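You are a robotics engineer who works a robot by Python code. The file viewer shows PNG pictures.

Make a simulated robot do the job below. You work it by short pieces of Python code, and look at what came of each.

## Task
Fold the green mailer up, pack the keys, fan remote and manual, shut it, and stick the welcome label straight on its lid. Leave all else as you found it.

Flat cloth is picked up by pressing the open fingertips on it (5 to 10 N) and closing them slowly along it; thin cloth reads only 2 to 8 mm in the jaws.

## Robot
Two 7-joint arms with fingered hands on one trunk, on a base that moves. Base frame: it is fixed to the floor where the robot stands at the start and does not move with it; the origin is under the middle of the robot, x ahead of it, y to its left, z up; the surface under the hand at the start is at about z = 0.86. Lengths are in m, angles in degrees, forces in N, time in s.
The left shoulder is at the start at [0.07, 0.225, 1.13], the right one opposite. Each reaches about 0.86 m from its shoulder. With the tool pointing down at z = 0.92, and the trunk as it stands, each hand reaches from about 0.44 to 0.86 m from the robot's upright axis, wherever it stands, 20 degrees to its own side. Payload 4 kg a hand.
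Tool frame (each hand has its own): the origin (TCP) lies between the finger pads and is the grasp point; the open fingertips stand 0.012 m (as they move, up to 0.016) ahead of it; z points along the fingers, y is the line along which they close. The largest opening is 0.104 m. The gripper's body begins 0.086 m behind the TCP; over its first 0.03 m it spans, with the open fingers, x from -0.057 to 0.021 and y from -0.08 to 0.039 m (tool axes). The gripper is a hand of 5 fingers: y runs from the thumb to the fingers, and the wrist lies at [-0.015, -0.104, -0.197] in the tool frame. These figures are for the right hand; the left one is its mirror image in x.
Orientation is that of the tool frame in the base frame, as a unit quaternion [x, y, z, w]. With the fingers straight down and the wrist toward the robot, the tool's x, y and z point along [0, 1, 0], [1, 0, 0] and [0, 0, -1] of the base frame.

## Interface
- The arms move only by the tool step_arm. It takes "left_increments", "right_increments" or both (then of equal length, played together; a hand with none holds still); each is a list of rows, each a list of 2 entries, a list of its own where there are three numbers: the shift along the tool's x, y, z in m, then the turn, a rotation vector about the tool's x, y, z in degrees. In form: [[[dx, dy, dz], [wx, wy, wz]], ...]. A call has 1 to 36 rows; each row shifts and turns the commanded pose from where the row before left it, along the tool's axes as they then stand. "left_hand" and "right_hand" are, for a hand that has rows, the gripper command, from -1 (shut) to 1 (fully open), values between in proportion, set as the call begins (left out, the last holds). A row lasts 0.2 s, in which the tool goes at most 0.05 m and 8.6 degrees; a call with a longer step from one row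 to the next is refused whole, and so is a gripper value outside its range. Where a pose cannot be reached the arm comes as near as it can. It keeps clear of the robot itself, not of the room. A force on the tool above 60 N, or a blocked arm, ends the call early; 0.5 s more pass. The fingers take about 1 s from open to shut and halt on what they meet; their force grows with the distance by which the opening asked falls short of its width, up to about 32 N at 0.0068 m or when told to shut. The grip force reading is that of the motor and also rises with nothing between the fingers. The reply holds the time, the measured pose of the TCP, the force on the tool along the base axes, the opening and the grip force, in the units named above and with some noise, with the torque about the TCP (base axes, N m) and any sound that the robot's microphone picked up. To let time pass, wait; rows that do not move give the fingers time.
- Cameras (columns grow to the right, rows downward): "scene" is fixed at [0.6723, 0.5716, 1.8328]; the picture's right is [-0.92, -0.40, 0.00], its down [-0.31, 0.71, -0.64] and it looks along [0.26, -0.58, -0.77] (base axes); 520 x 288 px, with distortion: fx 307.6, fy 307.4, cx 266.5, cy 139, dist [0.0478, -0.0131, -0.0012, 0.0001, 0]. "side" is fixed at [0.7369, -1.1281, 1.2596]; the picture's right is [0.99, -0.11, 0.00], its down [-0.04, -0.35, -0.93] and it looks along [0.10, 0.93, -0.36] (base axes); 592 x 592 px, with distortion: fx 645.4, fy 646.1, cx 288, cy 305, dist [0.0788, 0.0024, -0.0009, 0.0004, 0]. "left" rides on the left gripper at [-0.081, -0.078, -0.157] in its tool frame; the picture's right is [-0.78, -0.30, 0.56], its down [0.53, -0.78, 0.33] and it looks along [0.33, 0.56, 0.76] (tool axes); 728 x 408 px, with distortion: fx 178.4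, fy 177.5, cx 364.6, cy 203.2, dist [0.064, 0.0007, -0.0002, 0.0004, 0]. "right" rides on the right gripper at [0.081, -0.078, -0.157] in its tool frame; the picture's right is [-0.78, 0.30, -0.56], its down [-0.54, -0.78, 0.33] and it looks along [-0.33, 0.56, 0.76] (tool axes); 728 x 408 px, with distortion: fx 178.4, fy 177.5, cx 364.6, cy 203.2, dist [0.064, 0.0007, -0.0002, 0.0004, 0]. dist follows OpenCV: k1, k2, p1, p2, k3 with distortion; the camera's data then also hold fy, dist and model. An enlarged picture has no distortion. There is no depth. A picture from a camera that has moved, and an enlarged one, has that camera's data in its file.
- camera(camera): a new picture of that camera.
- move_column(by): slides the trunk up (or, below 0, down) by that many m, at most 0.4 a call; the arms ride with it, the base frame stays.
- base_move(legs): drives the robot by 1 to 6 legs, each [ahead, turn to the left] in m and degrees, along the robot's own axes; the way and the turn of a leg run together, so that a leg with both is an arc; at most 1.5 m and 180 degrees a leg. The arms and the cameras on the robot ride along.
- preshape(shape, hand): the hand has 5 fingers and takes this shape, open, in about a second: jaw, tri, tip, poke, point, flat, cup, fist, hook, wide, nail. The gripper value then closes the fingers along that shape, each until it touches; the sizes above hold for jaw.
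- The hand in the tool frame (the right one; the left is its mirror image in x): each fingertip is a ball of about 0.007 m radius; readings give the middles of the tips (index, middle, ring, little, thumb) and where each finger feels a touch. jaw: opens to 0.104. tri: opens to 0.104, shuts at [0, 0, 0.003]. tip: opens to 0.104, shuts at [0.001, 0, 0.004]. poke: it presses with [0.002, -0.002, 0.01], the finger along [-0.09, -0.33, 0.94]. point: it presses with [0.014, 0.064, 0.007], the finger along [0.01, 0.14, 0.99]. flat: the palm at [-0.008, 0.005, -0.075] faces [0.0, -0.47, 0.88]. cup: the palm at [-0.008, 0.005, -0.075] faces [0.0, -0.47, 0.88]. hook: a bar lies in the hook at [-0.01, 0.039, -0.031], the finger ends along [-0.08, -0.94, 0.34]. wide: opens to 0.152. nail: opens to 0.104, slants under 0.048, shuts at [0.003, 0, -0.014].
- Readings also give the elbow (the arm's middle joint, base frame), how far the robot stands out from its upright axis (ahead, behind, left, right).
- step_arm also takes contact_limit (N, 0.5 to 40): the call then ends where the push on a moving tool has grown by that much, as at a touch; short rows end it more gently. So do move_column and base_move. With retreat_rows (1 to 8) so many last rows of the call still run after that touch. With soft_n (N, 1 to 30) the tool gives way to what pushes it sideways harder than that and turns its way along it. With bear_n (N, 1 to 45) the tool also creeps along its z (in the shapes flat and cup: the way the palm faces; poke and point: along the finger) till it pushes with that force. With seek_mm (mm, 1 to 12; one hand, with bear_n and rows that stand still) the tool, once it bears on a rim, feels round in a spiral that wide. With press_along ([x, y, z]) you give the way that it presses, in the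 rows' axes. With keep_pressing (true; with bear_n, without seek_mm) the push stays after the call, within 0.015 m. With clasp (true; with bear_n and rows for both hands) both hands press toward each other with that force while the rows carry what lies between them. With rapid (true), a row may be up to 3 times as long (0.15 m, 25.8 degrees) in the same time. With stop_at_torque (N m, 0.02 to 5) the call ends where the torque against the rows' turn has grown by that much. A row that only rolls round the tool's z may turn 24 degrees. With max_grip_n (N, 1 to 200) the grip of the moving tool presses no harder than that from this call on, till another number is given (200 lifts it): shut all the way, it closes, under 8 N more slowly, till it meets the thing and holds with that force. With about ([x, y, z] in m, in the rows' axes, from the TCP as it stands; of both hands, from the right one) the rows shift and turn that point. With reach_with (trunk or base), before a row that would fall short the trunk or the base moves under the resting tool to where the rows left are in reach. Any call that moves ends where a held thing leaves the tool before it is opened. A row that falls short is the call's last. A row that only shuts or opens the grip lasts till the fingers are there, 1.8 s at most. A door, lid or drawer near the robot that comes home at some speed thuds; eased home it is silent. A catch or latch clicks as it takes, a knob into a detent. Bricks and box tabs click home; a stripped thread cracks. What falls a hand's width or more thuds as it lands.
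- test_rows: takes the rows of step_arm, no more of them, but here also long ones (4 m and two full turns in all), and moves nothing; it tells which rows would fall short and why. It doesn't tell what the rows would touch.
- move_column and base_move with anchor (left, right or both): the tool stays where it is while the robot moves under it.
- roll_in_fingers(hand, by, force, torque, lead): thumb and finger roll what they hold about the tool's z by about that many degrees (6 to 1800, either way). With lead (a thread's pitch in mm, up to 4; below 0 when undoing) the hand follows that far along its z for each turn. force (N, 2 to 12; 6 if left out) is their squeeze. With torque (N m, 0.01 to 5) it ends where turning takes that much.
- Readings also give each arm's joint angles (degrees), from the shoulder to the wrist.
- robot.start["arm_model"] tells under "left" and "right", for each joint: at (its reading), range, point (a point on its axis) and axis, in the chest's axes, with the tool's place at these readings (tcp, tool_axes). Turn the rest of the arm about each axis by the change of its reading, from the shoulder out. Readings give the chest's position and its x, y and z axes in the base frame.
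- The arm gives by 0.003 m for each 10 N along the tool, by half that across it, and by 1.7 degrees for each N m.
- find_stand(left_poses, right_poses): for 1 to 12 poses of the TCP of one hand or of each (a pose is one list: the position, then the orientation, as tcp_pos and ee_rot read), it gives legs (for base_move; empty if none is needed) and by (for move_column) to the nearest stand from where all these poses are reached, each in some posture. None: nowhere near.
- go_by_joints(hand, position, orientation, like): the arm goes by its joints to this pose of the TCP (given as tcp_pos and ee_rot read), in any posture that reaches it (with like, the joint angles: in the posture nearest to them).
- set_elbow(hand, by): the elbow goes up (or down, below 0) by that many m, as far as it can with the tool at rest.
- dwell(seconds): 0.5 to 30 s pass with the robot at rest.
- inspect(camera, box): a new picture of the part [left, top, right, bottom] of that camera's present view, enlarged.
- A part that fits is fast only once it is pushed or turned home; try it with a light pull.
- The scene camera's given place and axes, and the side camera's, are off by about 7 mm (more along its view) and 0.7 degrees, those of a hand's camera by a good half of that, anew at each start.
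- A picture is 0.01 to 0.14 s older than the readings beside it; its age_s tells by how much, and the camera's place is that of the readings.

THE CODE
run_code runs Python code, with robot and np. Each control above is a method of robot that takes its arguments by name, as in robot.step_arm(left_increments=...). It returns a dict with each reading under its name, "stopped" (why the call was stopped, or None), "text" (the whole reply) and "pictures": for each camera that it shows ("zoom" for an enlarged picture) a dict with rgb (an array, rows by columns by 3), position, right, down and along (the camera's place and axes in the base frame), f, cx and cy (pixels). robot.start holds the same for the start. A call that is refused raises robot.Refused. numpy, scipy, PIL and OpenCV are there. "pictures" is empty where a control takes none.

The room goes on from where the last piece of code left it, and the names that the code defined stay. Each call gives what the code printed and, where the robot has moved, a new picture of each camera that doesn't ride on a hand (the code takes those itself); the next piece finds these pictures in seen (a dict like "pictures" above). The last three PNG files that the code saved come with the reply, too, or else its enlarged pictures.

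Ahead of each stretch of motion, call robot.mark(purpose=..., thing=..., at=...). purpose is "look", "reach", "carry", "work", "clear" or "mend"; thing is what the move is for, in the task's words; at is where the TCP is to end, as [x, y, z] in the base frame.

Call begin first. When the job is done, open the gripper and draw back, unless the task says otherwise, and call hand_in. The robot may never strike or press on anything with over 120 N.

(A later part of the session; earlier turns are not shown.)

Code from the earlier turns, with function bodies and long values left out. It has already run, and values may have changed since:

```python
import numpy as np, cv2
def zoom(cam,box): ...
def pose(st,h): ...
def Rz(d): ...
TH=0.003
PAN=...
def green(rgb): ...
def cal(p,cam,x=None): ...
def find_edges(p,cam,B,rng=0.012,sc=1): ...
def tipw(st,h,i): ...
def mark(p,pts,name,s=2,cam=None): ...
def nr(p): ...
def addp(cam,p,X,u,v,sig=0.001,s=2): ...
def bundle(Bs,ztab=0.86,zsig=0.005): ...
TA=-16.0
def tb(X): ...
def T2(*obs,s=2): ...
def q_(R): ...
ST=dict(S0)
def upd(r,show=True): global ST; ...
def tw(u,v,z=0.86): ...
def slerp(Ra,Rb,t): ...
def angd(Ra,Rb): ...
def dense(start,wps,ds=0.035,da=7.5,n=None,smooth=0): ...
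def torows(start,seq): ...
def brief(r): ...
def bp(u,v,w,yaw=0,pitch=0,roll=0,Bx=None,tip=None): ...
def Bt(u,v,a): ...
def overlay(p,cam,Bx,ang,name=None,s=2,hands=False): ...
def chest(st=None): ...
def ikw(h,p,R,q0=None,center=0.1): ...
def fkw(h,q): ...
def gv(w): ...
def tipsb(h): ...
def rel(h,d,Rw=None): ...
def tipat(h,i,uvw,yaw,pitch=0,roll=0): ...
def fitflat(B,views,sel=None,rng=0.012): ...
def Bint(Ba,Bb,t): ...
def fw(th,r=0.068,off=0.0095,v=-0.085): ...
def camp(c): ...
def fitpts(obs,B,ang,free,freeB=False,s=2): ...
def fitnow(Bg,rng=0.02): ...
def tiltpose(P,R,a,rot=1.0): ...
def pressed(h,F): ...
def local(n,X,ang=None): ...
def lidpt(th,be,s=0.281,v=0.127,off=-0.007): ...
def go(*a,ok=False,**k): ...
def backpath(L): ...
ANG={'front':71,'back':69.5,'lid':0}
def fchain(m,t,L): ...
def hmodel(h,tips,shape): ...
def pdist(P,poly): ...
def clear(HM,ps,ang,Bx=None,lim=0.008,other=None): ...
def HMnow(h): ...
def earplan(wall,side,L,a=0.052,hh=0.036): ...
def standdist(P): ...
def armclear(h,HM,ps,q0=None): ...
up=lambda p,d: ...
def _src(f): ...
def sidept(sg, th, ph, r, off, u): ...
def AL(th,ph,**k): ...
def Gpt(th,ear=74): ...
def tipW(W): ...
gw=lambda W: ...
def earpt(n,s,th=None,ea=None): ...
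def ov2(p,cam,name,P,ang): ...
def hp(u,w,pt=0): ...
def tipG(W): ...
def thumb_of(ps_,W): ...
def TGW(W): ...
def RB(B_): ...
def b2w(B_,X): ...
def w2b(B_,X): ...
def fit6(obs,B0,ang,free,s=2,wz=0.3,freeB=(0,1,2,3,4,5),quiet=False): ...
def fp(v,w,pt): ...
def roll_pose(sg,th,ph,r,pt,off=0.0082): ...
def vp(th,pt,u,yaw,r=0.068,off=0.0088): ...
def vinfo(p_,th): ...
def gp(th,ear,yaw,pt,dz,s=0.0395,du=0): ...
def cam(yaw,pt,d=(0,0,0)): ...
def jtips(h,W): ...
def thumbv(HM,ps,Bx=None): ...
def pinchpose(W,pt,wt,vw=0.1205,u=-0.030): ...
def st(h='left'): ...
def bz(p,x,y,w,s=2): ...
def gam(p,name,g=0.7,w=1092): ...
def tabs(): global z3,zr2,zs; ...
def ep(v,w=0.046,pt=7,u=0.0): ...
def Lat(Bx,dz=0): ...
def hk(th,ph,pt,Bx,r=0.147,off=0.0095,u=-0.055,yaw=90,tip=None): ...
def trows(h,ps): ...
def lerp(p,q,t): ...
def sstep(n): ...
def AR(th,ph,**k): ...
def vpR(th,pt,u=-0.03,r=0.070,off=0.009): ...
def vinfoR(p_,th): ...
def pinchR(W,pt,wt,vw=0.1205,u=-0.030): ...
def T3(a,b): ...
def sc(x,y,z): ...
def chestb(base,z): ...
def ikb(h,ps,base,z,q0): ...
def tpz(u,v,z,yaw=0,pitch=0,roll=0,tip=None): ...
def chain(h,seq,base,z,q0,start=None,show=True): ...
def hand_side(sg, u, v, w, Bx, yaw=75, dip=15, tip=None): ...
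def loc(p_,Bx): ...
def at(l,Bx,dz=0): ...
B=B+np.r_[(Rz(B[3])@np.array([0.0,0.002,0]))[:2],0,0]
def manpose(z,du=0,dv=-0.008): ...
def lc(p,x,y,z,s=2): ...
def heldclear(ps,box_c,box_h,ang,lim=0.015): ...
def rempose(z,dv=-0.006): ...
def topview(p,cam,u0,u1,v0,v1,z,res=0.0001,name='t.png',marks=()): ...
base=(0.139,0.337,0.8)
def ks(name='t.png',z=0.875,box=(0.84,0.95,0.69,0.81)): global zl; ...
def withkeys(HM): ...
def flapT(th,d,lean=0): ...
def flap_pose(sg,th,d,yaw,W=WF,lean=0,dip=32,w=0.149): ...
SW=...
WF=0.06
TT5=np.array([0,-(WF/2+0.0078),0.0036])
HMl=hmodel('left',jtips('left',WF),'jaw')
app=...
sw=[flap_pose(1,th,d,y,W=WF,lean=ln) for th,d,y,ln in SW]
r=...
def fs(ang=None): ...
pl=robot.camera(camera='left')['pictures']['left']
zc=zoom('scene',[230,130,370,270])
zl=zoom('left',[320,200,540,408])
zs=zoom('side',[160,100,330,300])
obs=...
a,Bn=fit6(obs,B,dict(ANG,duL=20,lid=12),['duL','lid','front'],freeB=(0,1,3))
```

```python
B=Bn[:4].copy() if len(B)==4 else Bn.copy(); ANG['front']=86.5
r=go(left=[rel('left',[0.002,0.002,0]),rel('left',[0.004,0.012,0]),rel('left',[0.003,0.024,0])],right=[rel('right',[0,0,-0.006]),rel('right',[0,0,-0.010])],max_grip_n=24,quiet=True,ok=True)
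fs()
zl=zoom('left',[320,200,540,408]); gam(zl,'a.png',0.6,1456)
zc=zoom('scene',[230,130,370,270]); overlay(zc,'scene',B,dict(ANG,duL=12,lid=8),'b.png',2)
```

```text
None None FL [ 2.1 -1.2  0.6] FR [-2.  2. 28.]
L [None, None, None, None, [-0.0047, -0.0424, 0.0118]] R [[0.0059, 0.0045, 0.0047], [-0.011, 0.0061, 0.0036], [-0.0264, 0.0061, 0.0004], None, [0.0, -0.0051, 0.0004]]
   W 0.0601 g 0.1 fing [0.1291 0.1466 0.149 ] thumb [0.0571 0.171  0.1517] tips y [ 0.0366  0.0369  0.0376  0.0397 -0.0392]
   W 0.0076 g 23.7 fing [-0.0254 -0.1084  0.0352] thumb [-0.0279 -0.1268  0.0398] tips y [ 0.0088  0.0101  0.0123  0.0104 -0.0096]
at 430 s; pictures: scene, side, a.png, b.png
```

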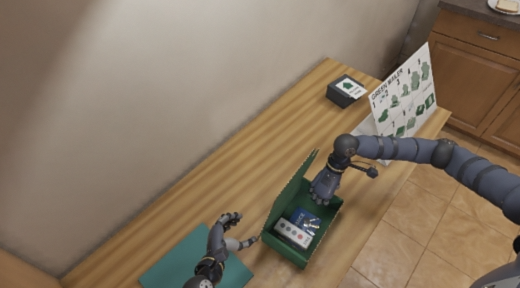

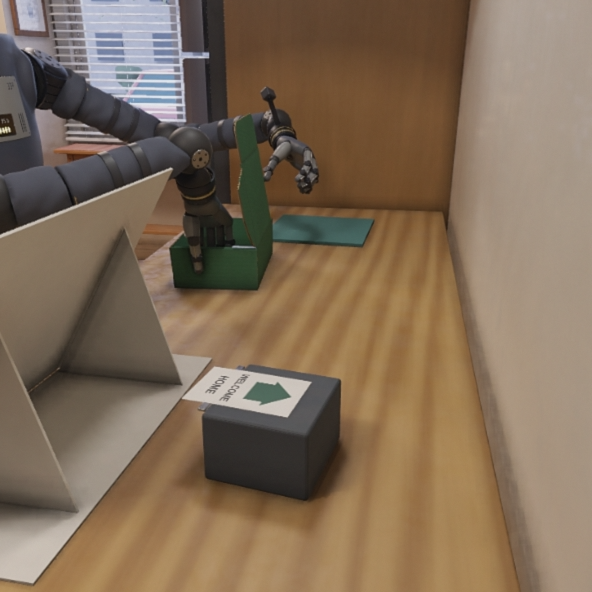

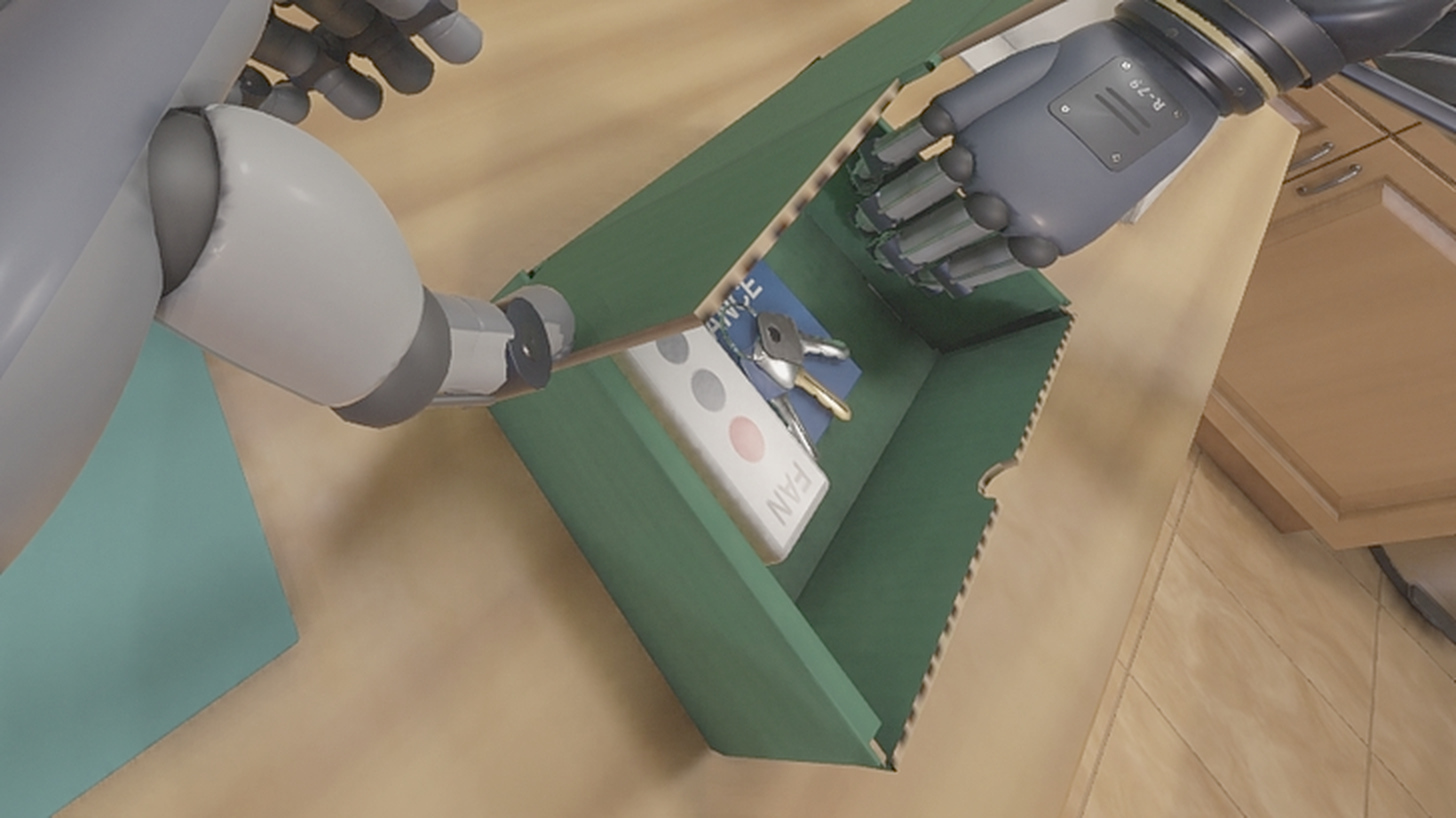

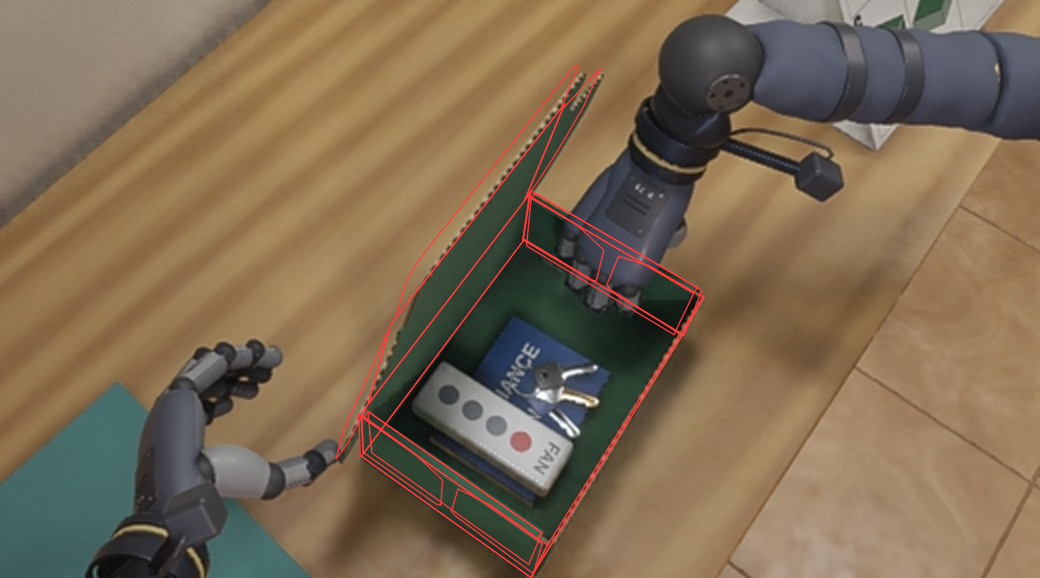

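```python
SW=[(28,0.060,110,0.009),(45,0.057,111,0.007),(60,0.055,112,0.005),(75,0.053,113,0.003),(90,0.0515,114,0.002),(103,0.050,115,0.002),(114,0.049,116,0.002)]
sw=[flap_pose(1,th,d,y,W=WF,lean=ln,w=0.150) for th,d,y,ln in SW]
r=go(left=sw[:4],ds=0.05,da=8.5,quiet=True,ok=True)
fs()
zl=zoom('left',[320,200,540,408]); gam(zl,'a.png',0.6,1456)
zc=zoom('scene',[230,130,370,270]); overlay(zc,'scene',B,dict(ANG,duL=75,lid=3),'b.png',2)
```

```text
None None FL [0.4 2.4 1.2] FR [-2.9  0.9 26.5]
L [None, None, None, None, [-0.0027, -0.0459, 0.0116]] R [[0.0063, 0.004, 0.003], [-0.0106, 0.005, 0.0035], [-0.0267, 0.0059, -0.0004], None, [-0.0002, -0.0057, 0.0011]]
   W 0.0641 g 0.1 fing [0.0944 0.104  0.1481] thumb [0.0233 0.1349 0.1496] tips y [ 0.0366  0.0369  0.0376  0.0397 -0.0408]
   W 0.0078 g 23.4 fing [-0.0255 -0.1082  0.0351] thumb [-0.0279 -0.1266  0.0397] tips y [ 0.0088  0.0101  0.0123  0.0104 -0.0096]
at 431 s; pictures: scene, side, a.png, b.png
```

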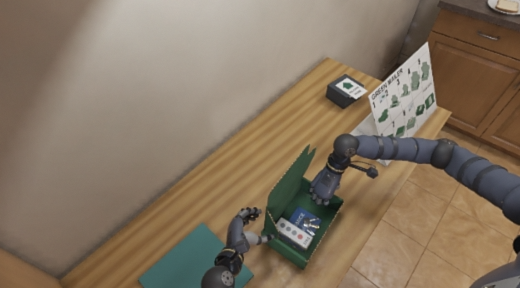

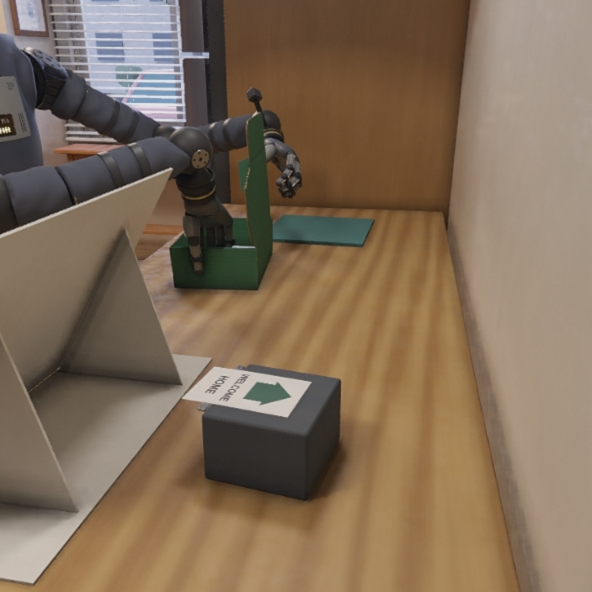

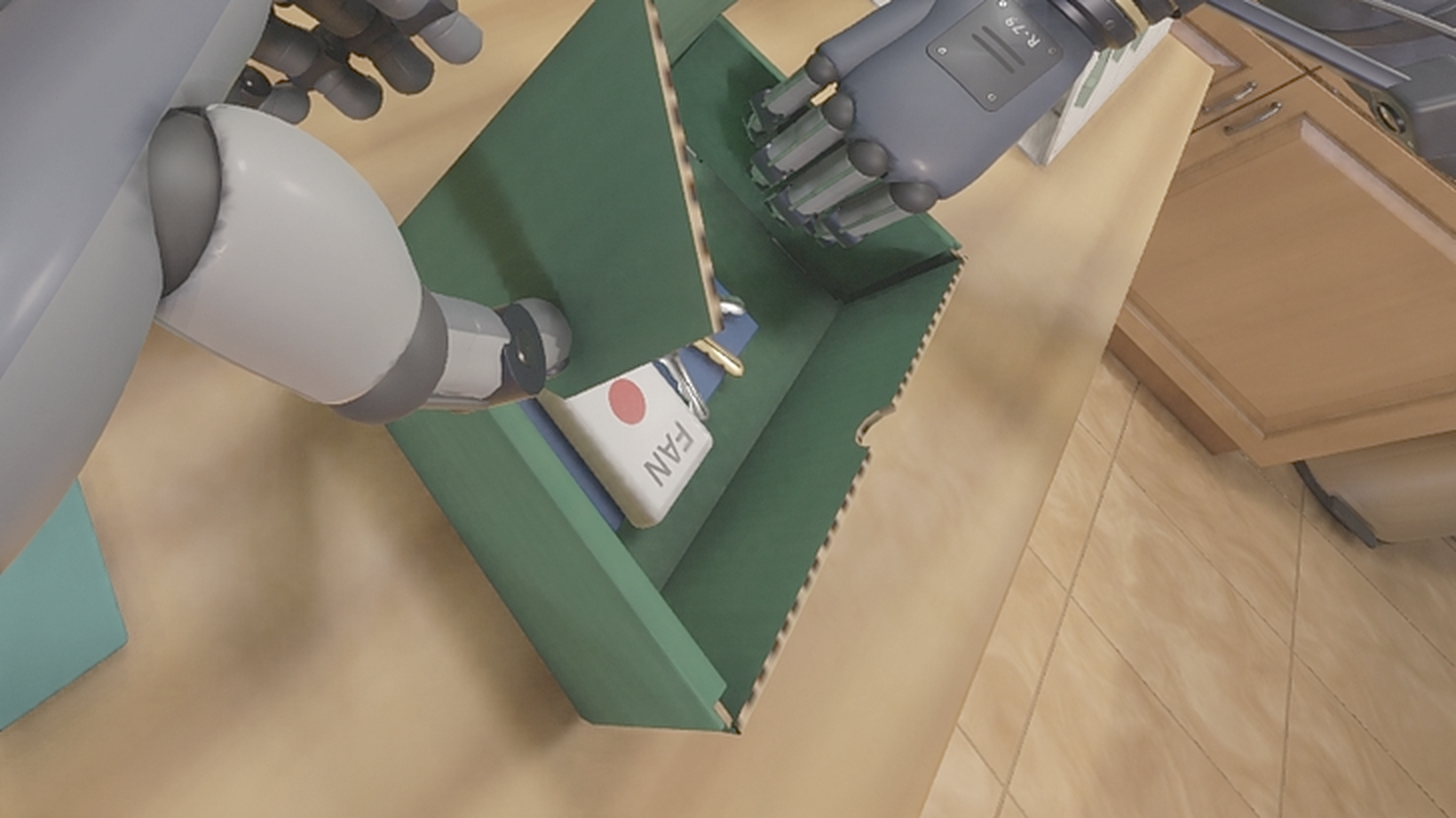

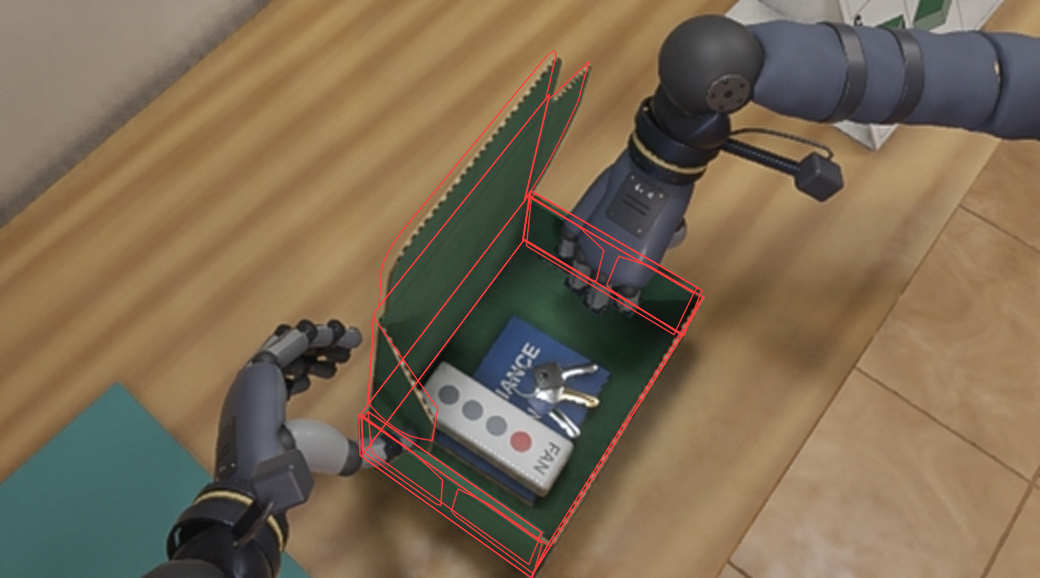

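```python
r=go(left=sw[4:],ds=0.05,da=8.5,quiet=True,ok=True)
fs()
zl=zoom('left',[320,160,540,368]); gam(zl,'a.png',0.6,1456)
zc=zoom('scene',[230,130,370,270]); overlay(zc,'scene',B,dict(ANG,duL=110,lid=3),'b.png',2)
```

```text
None None FL [-0.1  1.5  0.9] FR [-0.9  0.1 27. ]
L [None, None, None, None, [-0.0036, -0.0317, 0.0063]] R [[0.0052, 0.0041, 0.0047], [-0.0115, 0.0057, 0.0042], [-0.027, 0.006, -0.0001], None, [0.0007, -0.0057, 0.0009]]
   W 0.0577 g 0.0 fing [0.0939 0.0648 0.1465] thumb [0.0274 0.0962 0.1513] tips y [ 0.0366  0.0369  0.0376  0.0397 -0.0368]
   W 0.0077 g 24.0 fing [-0.0254 -0.1083  0.0351] thumb [-0.0279 -0.1267  0.0397] tips y [ 0.0088  0.0101  0.0123  0.0104 -0.0096]
at 432 s; pictures: scene, side, a.png, b.png
```

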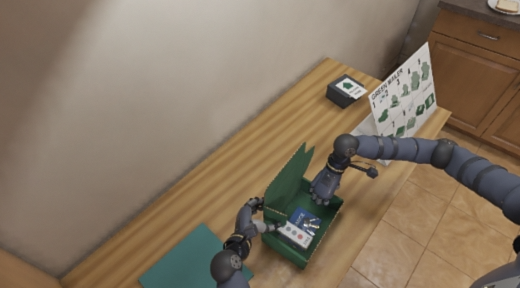

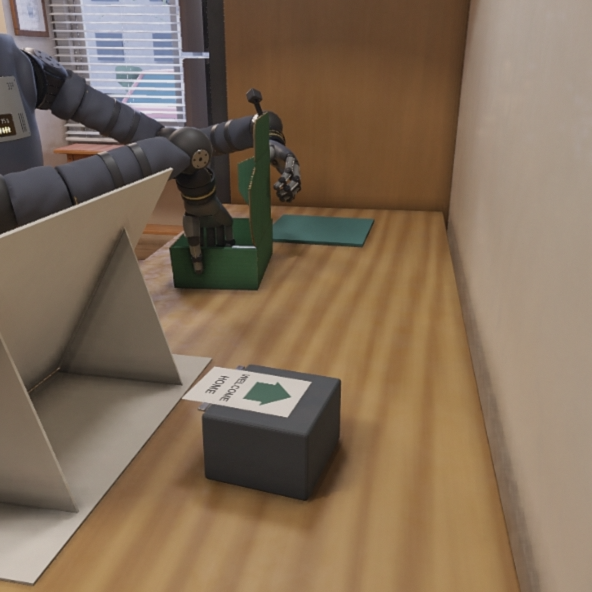

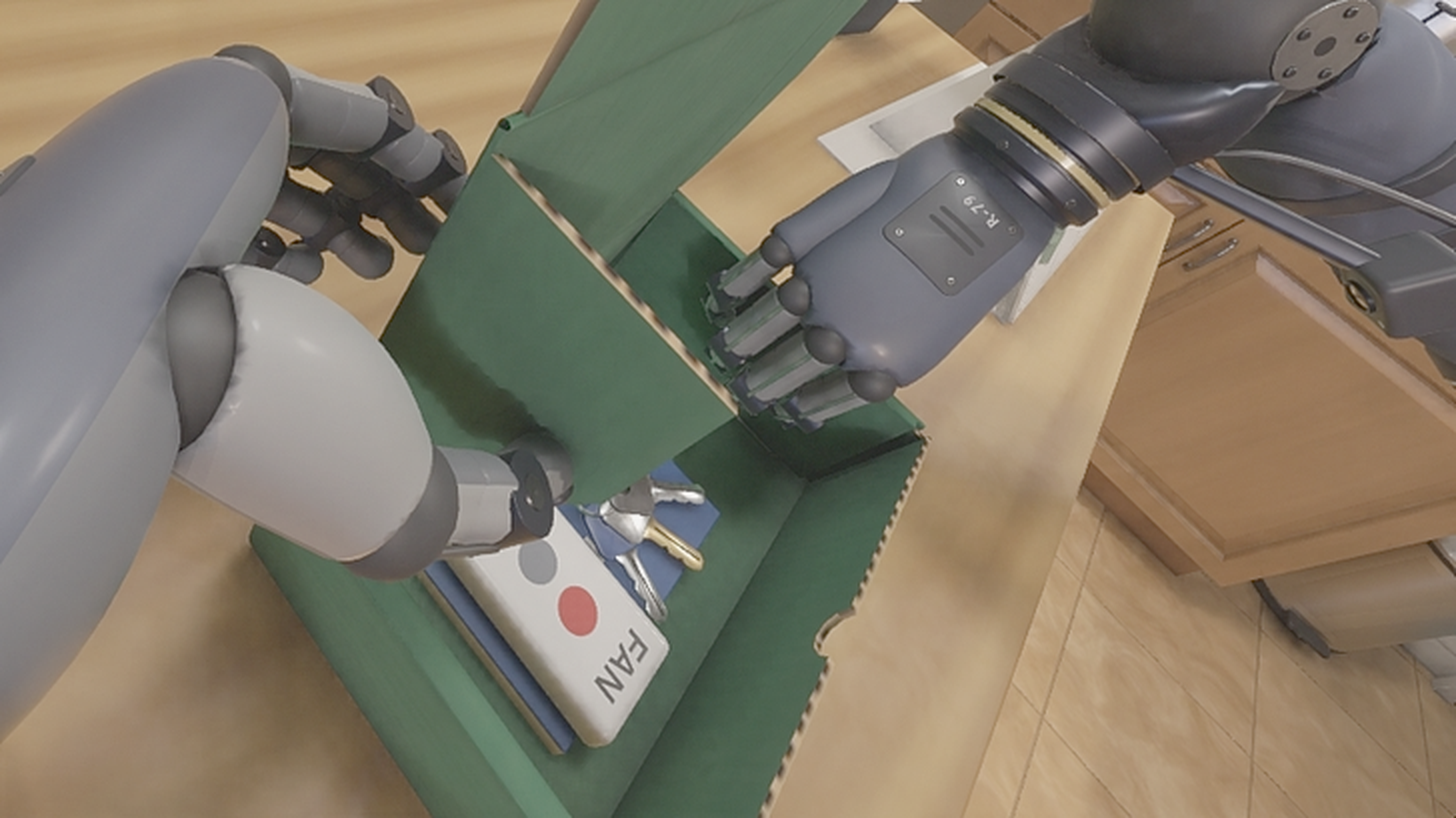

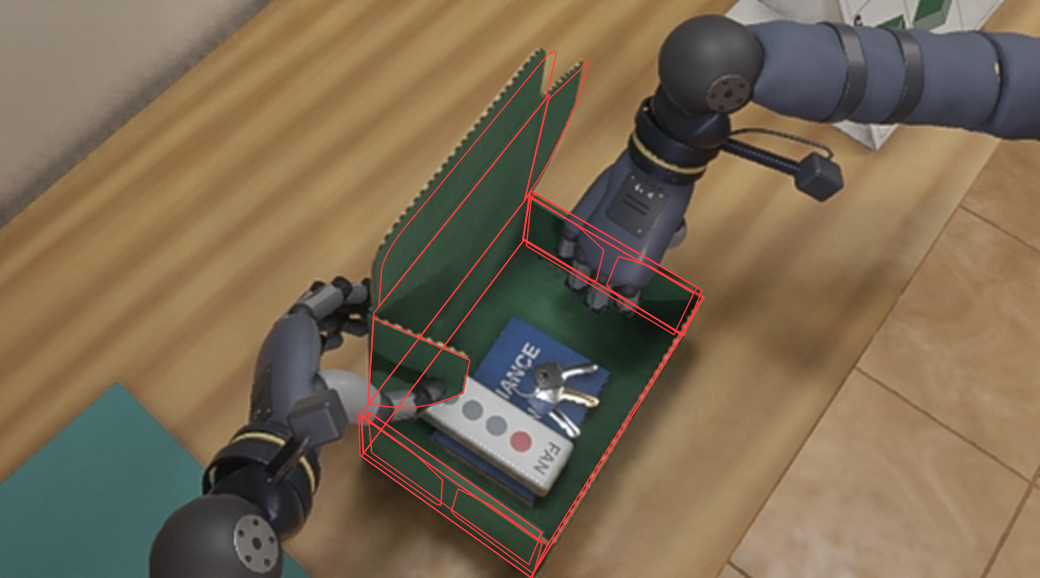

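```python
r=go(left=[flap_pose(1,128,0.049,109,W=0.036,w=0.150),flap_pose(1,142,0.049,102,W=0.036,w=0.150)],ds=0.05,da=8.5,left_hand=gv(0.036),max_grip_n=8,quiet=True,ok=True)
fs()
r=go(left=[flap_pose(1,170,0.049,95,W=0.008,w=0.150),flap_pose(1,176,0.049,88,W=0.006,w=0.150)],ds=0.05,da=8.5,still=1,left_hand=gv(0.003),max_grip_n=8,quiet=True,ok=True)
fs()
zl=zoom('left',[320,120,540,328]); gam(zl,'a.png',0.6,1456)
zc=zoom('scene',[230,130,370,270]); overlay(zc,'scene',B,dict(ANG,duL=175,lid=0),'b.png',2)
```

```text
None None FL [-0.8  1.8  0. ] FR [-0.5  0.3 26.6]
L [None, None, None, None, [-0.0008, -0.0232, 0.0047]] R [[0.0058, 0.0039, 0.0037], [-0.0111, 0.0045, 0.0033], [-0.0272, 0.006, 0.0007], None, [0.0, -0.0059, 0.0008]]
   W 0.0478 g 5.0 fing [0.0967 0.063  0.1486] thumb [0.0374 0.0768 0.1501] tips y [ 0.0308  0.0339  0.0298  0.0305 -0.0285]
   W 0.0077 g 24.2 fing [-0.0255 -0.1083  0.035 ] thumb [-0.0279 -0.1267  0.0396] tips y [ 0.0088  0.0101  0.0123  0.0104 -0.0096]
None None FL [-1.1  1.1 -0.1] FR [-0.7  1.6 26.1]
L [None, [0.0116, 0.004, 0.0043], None, None, [-0.0016, -0.012, 0.0049]] R [[0.0066, 0.0042, 0.0041], [-0.0111, 0.0055, 0.0038], [-0.0265, 0.0059, 0.0003], None, [0.0007, -0.0061, 0.0006]]
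   W 0.0191 g 3.8 fing [0.0931 0.0608 0.1459] thumb [0.06   0.0588 0.1479] tips y [ 0.0198  0.0096  0.0109  0.0127 -0.0184]
   W 0.0077 g 23.9 fing [-0.0254 -0.1083  0.035 ] thumb [-0.0279 -0.1267  0.0396] tips y [ 0.0088  0.0101  0.0123  0.0104 -0.0096]
at 436 s; pictures: scene, side, a.png, b.png
```

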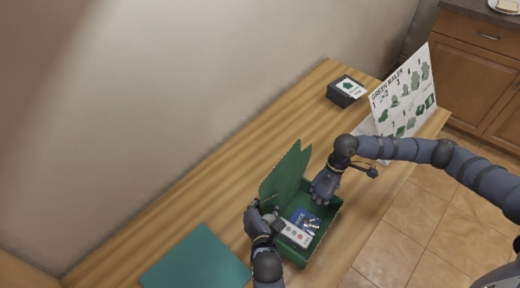

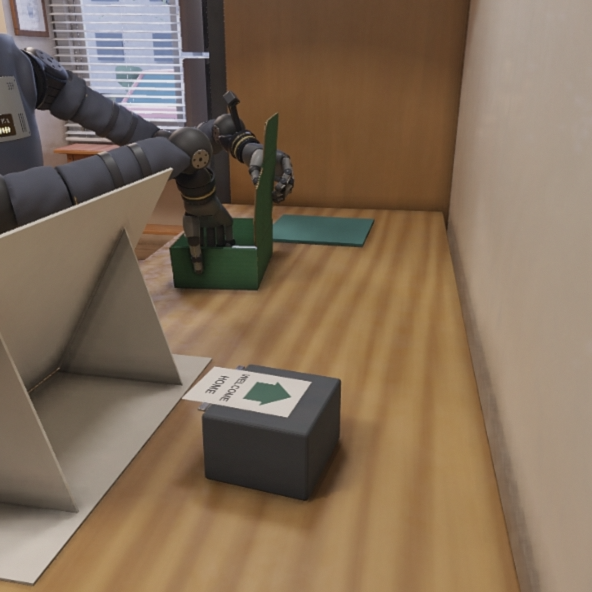

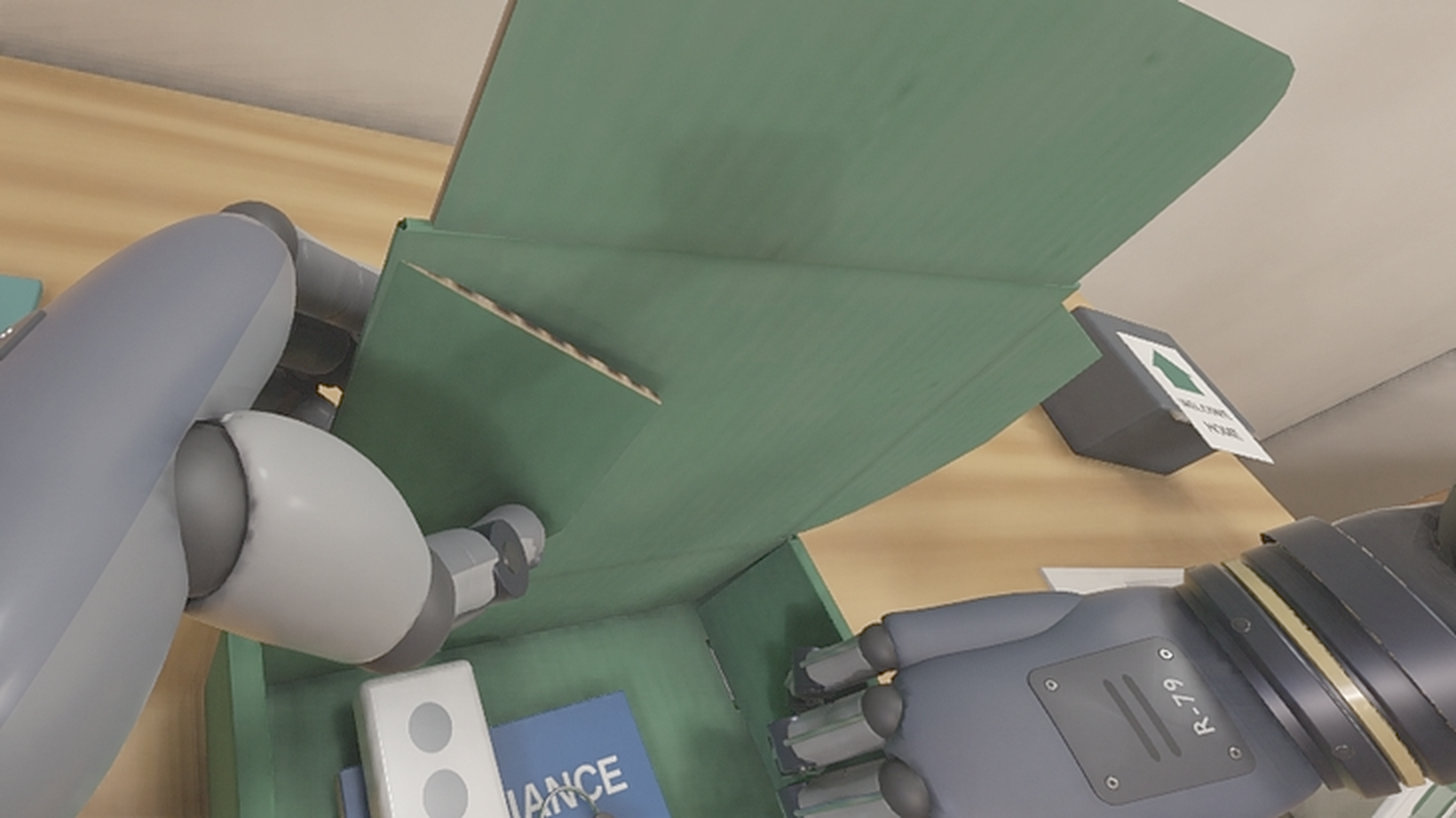

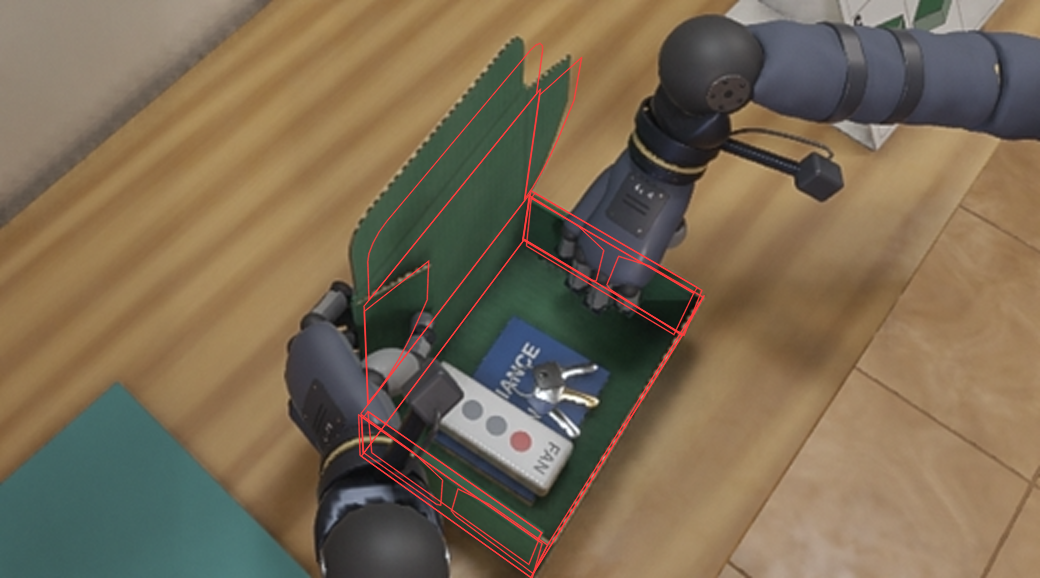

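```python
r=go(left=[rel('left',[-0.002,-0.001,0])],still=2,left_hand=-1,max_grip_n=12,quiet=True,ok=True)
fs()
zc=zoom('scene',[230,130,370,270]); overlay(zc,'scene',B,dict(ANG,duL=175,lid=-2),'b.png',2)
zl=zoom('left',[320,120,540,328]); gam(zl,'a.png',0.6,1456)
```

```text
None None FL [ 1.3  1.3 -0.3] FR [-1.6  1.8 26.7]
L [None, [0.0115, 0.0021, 0.0044], [0.0277, 0.0019, -0.0003], None, [0.0004, -0.0078, 0.0028]] R [[0.0063, 0.0042, 0.0044], [-0.0111, 0.0054, 0.0033], [-0.0272, 0.0053, 0.0002], None, [-0.0001, -0.0064, 0.0009]]
   W 0.0118 g 6.1 fing [0.0873 0.0612 0.1474] thumb [0.0631 0.0606 0.1501] tips y [ 0.0139  0.0065  0.0085  0.0092 -0.014 ]
   W 0.0077 g 23.8 fing [-0.0254 -0.1083  0.035 ] thumb [-0.0278 -0.1266  0.0396] tips y [ 0.0088  0.0101  0.0123  0.0104 -0.0096]
at 437 s; pictures: scene, side, b.png, a.png
```

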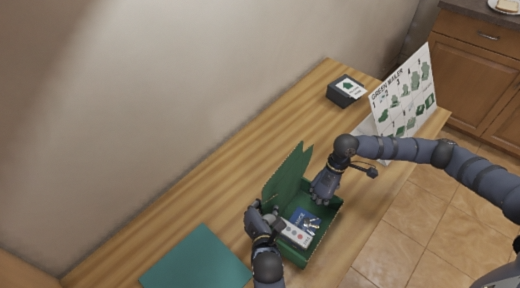

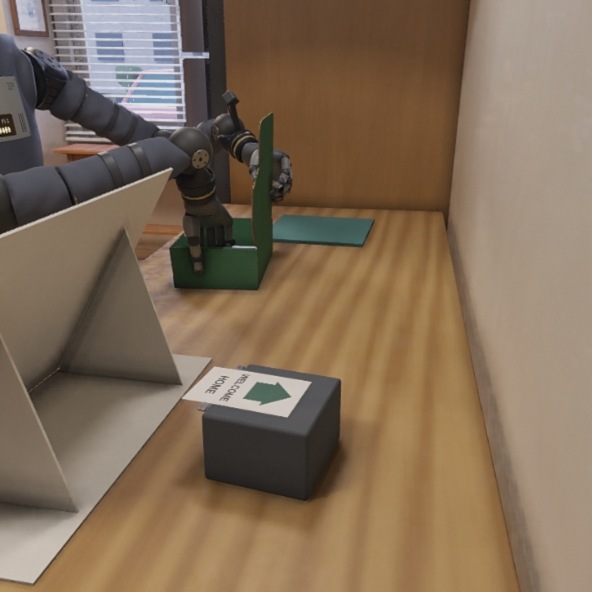

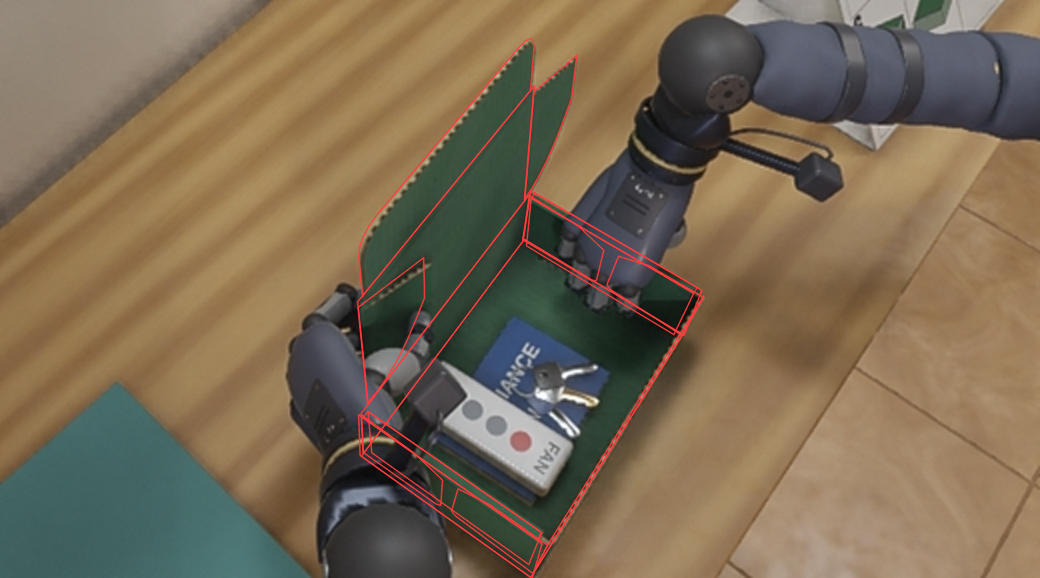

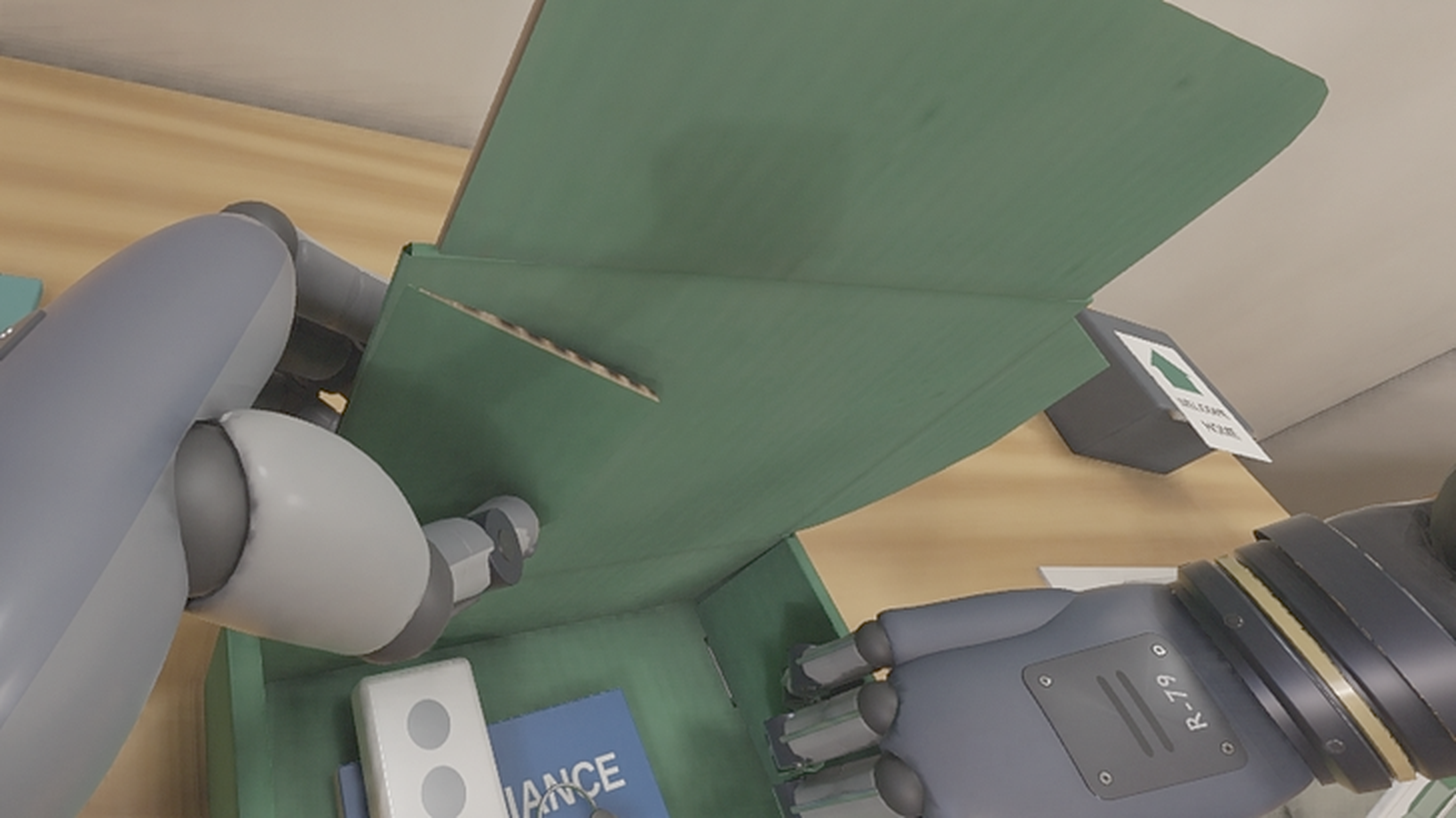

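```python
HR=HMnow('right'); PR=pose(ST,'right'); A1=dict(ANG,duL=95)
back=[flap_pose(1,140,0.050,90,W=WF,w=0.150),flap_pose(1,118,0.050,92,W=WF,w=0.150),flap_pose(1,98,0.050,92,W=WF,w=0.150),flap_pose(1,75,0.052,90,W=WF,w=0.150)]
for b,th in zip(back,(140,118,98,95)): print(clear(HMl,b,dict(ANG,duL=th),lim=0.012))
nxt=[hand_side(1,0.03,0.165,0.148,B,80,42),hand_side(1,-0.04,0.16,0.14,B,55,68),bp(-0.08,0.10,0.125,-22,4),bp(-0.082,0.045,0.105,-3,0),bp(-0.081,0.035,0.075,0,0),bp(-0.080,0.033,0.054,0,0)]
seq=dense(back[-1],nxt,0.035,8,smooth=2)
HM3=hmodel('left',jtips('left',0.03),'jaw')
for s in seq: print(w2b(B,s[0]).round(3),clear(HMl,s,A1,lim=0.015,other=(HR,PR)),'|',clear(HM3,s,A1,lim=0.015,other=(HR,PR)))
chain('left',list(zip('abcdef',nxt)),base,1.2,ST['left_joint angles'],start=back[-1]);
```

```text
thumb3-duL:1
thumb3-duL:0
thumb3-duL:-0

[0.046 0.15  0.15 ]  | 
[0.028 0.161 0.148]  | 
[0.012 0.164 0.146]  | 
[-0.004  0.163  0.144]  | 
[-0.019  0.161  0.142]  | 
[-0.033  0.159  0.141]  | 
[-0.042  0.154  0.139]  | 
[-0.049  0.147  0.137]  | 
[-0.054  0.139  0.135]  | 
[-0.059  0.131  0.133]  | 
[-0.064  0.124  0.131]  | 
[-0.07   0.116  0.129]  | 
[-0.075  0.108  0.127]  | 
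[-0.079  0.096  0.123]  | 
[-0.081  0.078  0.117]  | 
[-0.081  0.057  0.106]  | 
[-0.081  0.042  0.085]  | thumb3-front:14 index3-front:14 middle3-front:14
[-0.08   0.033  0.054]  | middle3-front:13 index3-front:13 thumb3-front:14 ring3-front:14
   l a [ 43  55 -45 116  50 -48  83] err 0.0 margin 28 elbow [0.35 0.83 1.07]
   l b [  67   44  -69  130   36 -103  117] err 0.0 margin 12 elbow [0.44 0.78 1.11]
   l c [ 86  43 -91 130  46 -75  74] err 0.0 margin 12 elbow [0.46 0.78 1.18]
   l d [ 89  25 -96 121  49 -90  98] err 0.0 margin 17 elbow [0.51 0.69 1.19]
   l e [  89   21 -102  118   47  -88  105] err 0.0 margin 26 elbow [0.52 0.67 1.19]
   l f [  88   20 -105  117   45  -86  107] err 0.0 margin 27 elbow [0.52 0.66 1.18]
at 437 s; pictures: none, as the robot has not moved
```

```python
nxt=[hand_side(1,0.035,0.165,0.148,B,78,44),hand_side(1,-0.03,0.165,0.14,B,50,74),bp(-0.075,0.10,0.122,-18,-3),bp(-0.081,0.05,0.105,-2,-6)]
seq=back+dense(back[-1],nxt,0.04,8.2,smooth=2)
print([clear(HMl,s,A1,lim=0.012,other=(HR,PR)) for s in seq[3:]])
robot.mark(purpose='reach',thing='front wall of the mailer',at=[float(x) for x in bp(-0.08,0.033,0.054)[0]])
r=go(left=seq,ds=0.05,da=8.5,left_hand=gv(WF),quiet=True,ok=True)
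fs(); print(ST['left_joint angles'],tb(np.array(ST['left_elbow'])))
zc=zoom('scene',[230,130,370,270]); overlay(zc,'scene',B,dict(ANG,duL=95,lid=0),'b.png',2)
pl=robot.camera(camera='left')['pictures']['left']; overlay(pl,'left',B,dict(ANG,duL=95,lid=0),'a.png',2)
```

```text
['', '', '', '', '', '', '', '', '', '', '', '', '', '', '', '', '', '']
None None FL [ 0.4  1.1 -0.6] FR [-1.8  1.3 26.7]
L None R [[0.0059, 0.0035, 0.0036], [-0.0106, 0.0048, 0.004], [-0.0274, 0.0054, -0.0003], None, [-0.0005, -0.0059, 0.0006]]
   W 0.0607 g 0.1 fing [-0.0448  0.0499  0.0956] thumb [-0.1188  0.0503  0.1044] tips y [ 0.0363  0.0369  0.0373  0.0392 -0.0379]
   W 0.0077 g 24.2 fing [-0.0242 -0.109   0.0354] thumb [-0.0266 -0.1274  0.04  ] tips y [ 0.0088  0.0101  0.0123  0.0104 -0.0096]
[71.2, 23.0, -76.4, 116.5, 45.6, -101.8, 84.1] [0.5025 0.6837 1.1033]
at 442 s; pictures: scene, side, b.png, a.png
```

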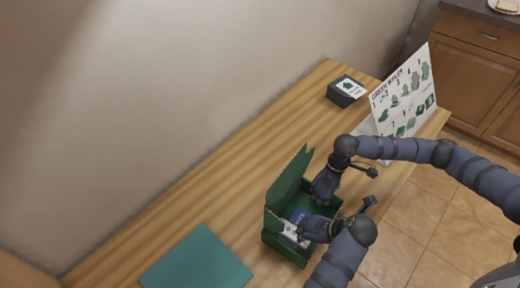

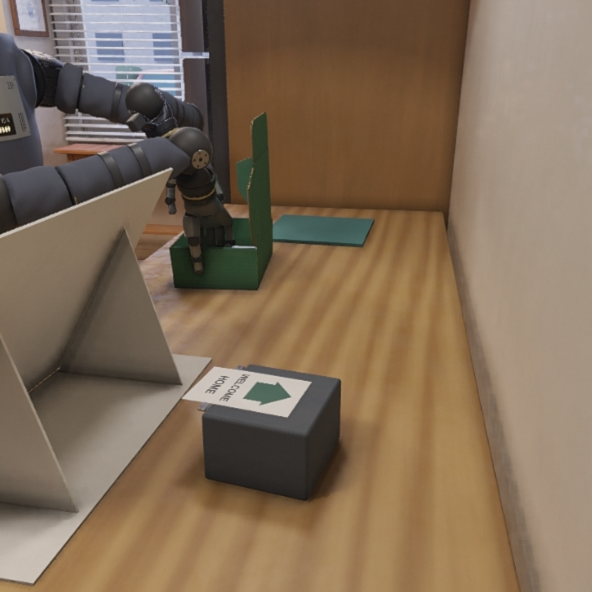

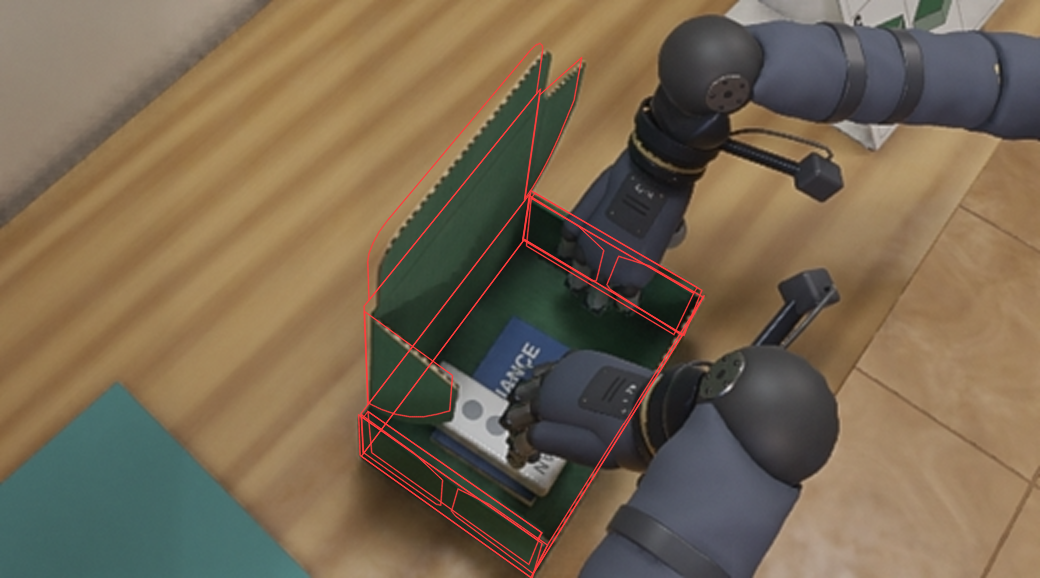

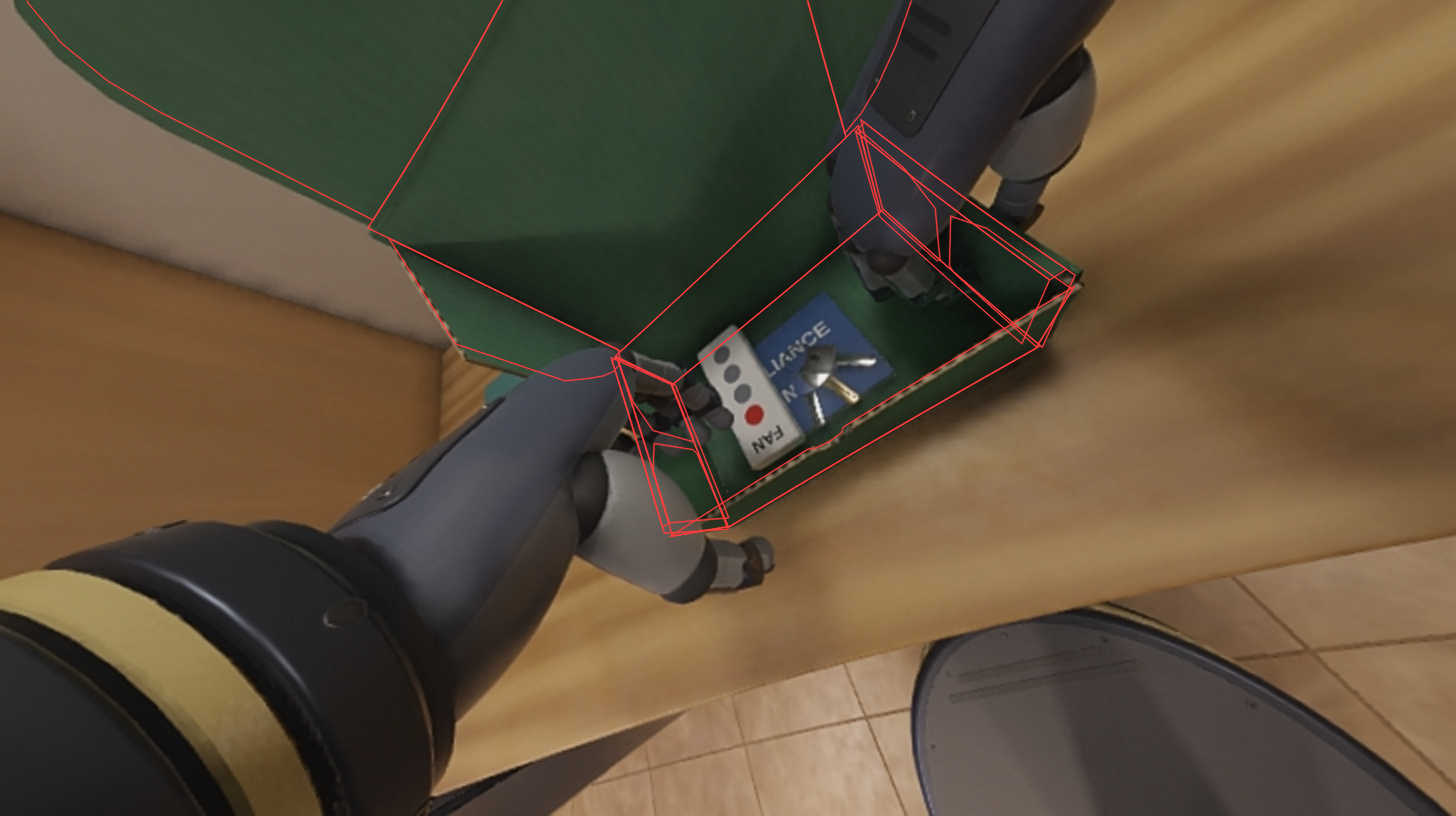

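```python
ANG['duL']=96; ANG['lid']=1.5
r=go(left=[bp(-0.081,0.038,0.08,0,-6),bp(-0.080,0.034,0.062,0,-6),bp(-0.080,0.033,0.056,0,-6)],right=[rel('right',[0,0,0.006]),rel('right',[0,0,0.012]),rel('right',[0,0,0.017])],left_hand=gv(0.022),quiet=True,ok=True)
fs()
r=go(left=[pose(ST,'left')],still=2,left_hand=-1,max_grip_n=22,quiet=True,ok=True)
fs()
```

```text
None None FL [ 0.1 -0.5 -0.5] FR [0.2 0.  0.3]
L None R [[0.0058, 0.0049, 0.0039], [-0.0103, 0.006, 0.0039], [-0.0273, 0.0054, -0.0005], None, [-0.0003, -0.0047, 0.0008]]
   W 0.022 g 0.0 fing [-0.0633  0.0374  0.0514] thumb [-0.0995  0.0345  0.0557] tips y [ 0.0182  0.0172  0.0186  0.0213 -0.0187]
   W 0.0068 g 23.8 fing [-0.0249 -0.1128  0.0362] thumb [-0.0278 -0.1316  0.0408] tips y [ 0.0087  0.0112  0.0123  0.0104 -0.0096]
None None FL [0.3 1.5 0.5] FR [-1.3 -1.5 -0.4]
L [[-0.0111, 0.0, 0.0052], [0.0101, -0.0004, 0.0043], [0.0272, -0.0014, 0.0009], None, [-0.0021, -0.0044, 0.0019]] R [[0.0066, 0.0035, 0.0035], [-0.0111, 0.0067, 0.0036], [-0.0273, 0.0071, 0.0018], [-0.043, 0.0053, -0.0121], [-0.0005, -0.0051, 0.0004]]
   W 0.0001 g 22.4 fing [-0.0779  0.0343  0.0511] thumb [-0.0903  0.0326  0.0536] tips y [ 0.0043  0.0053  0.0048  0.0021 -0.0078]
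   W 0.0068 g 24.2 fing [-0.0249 -0.1139  0.0361] thumb [-0.0277 -0.1321  0.0403] tips y [ 0.0087  0.0098  0.0123  0.0104 -0.0096]
at 446 s; pictures: scene, side
```

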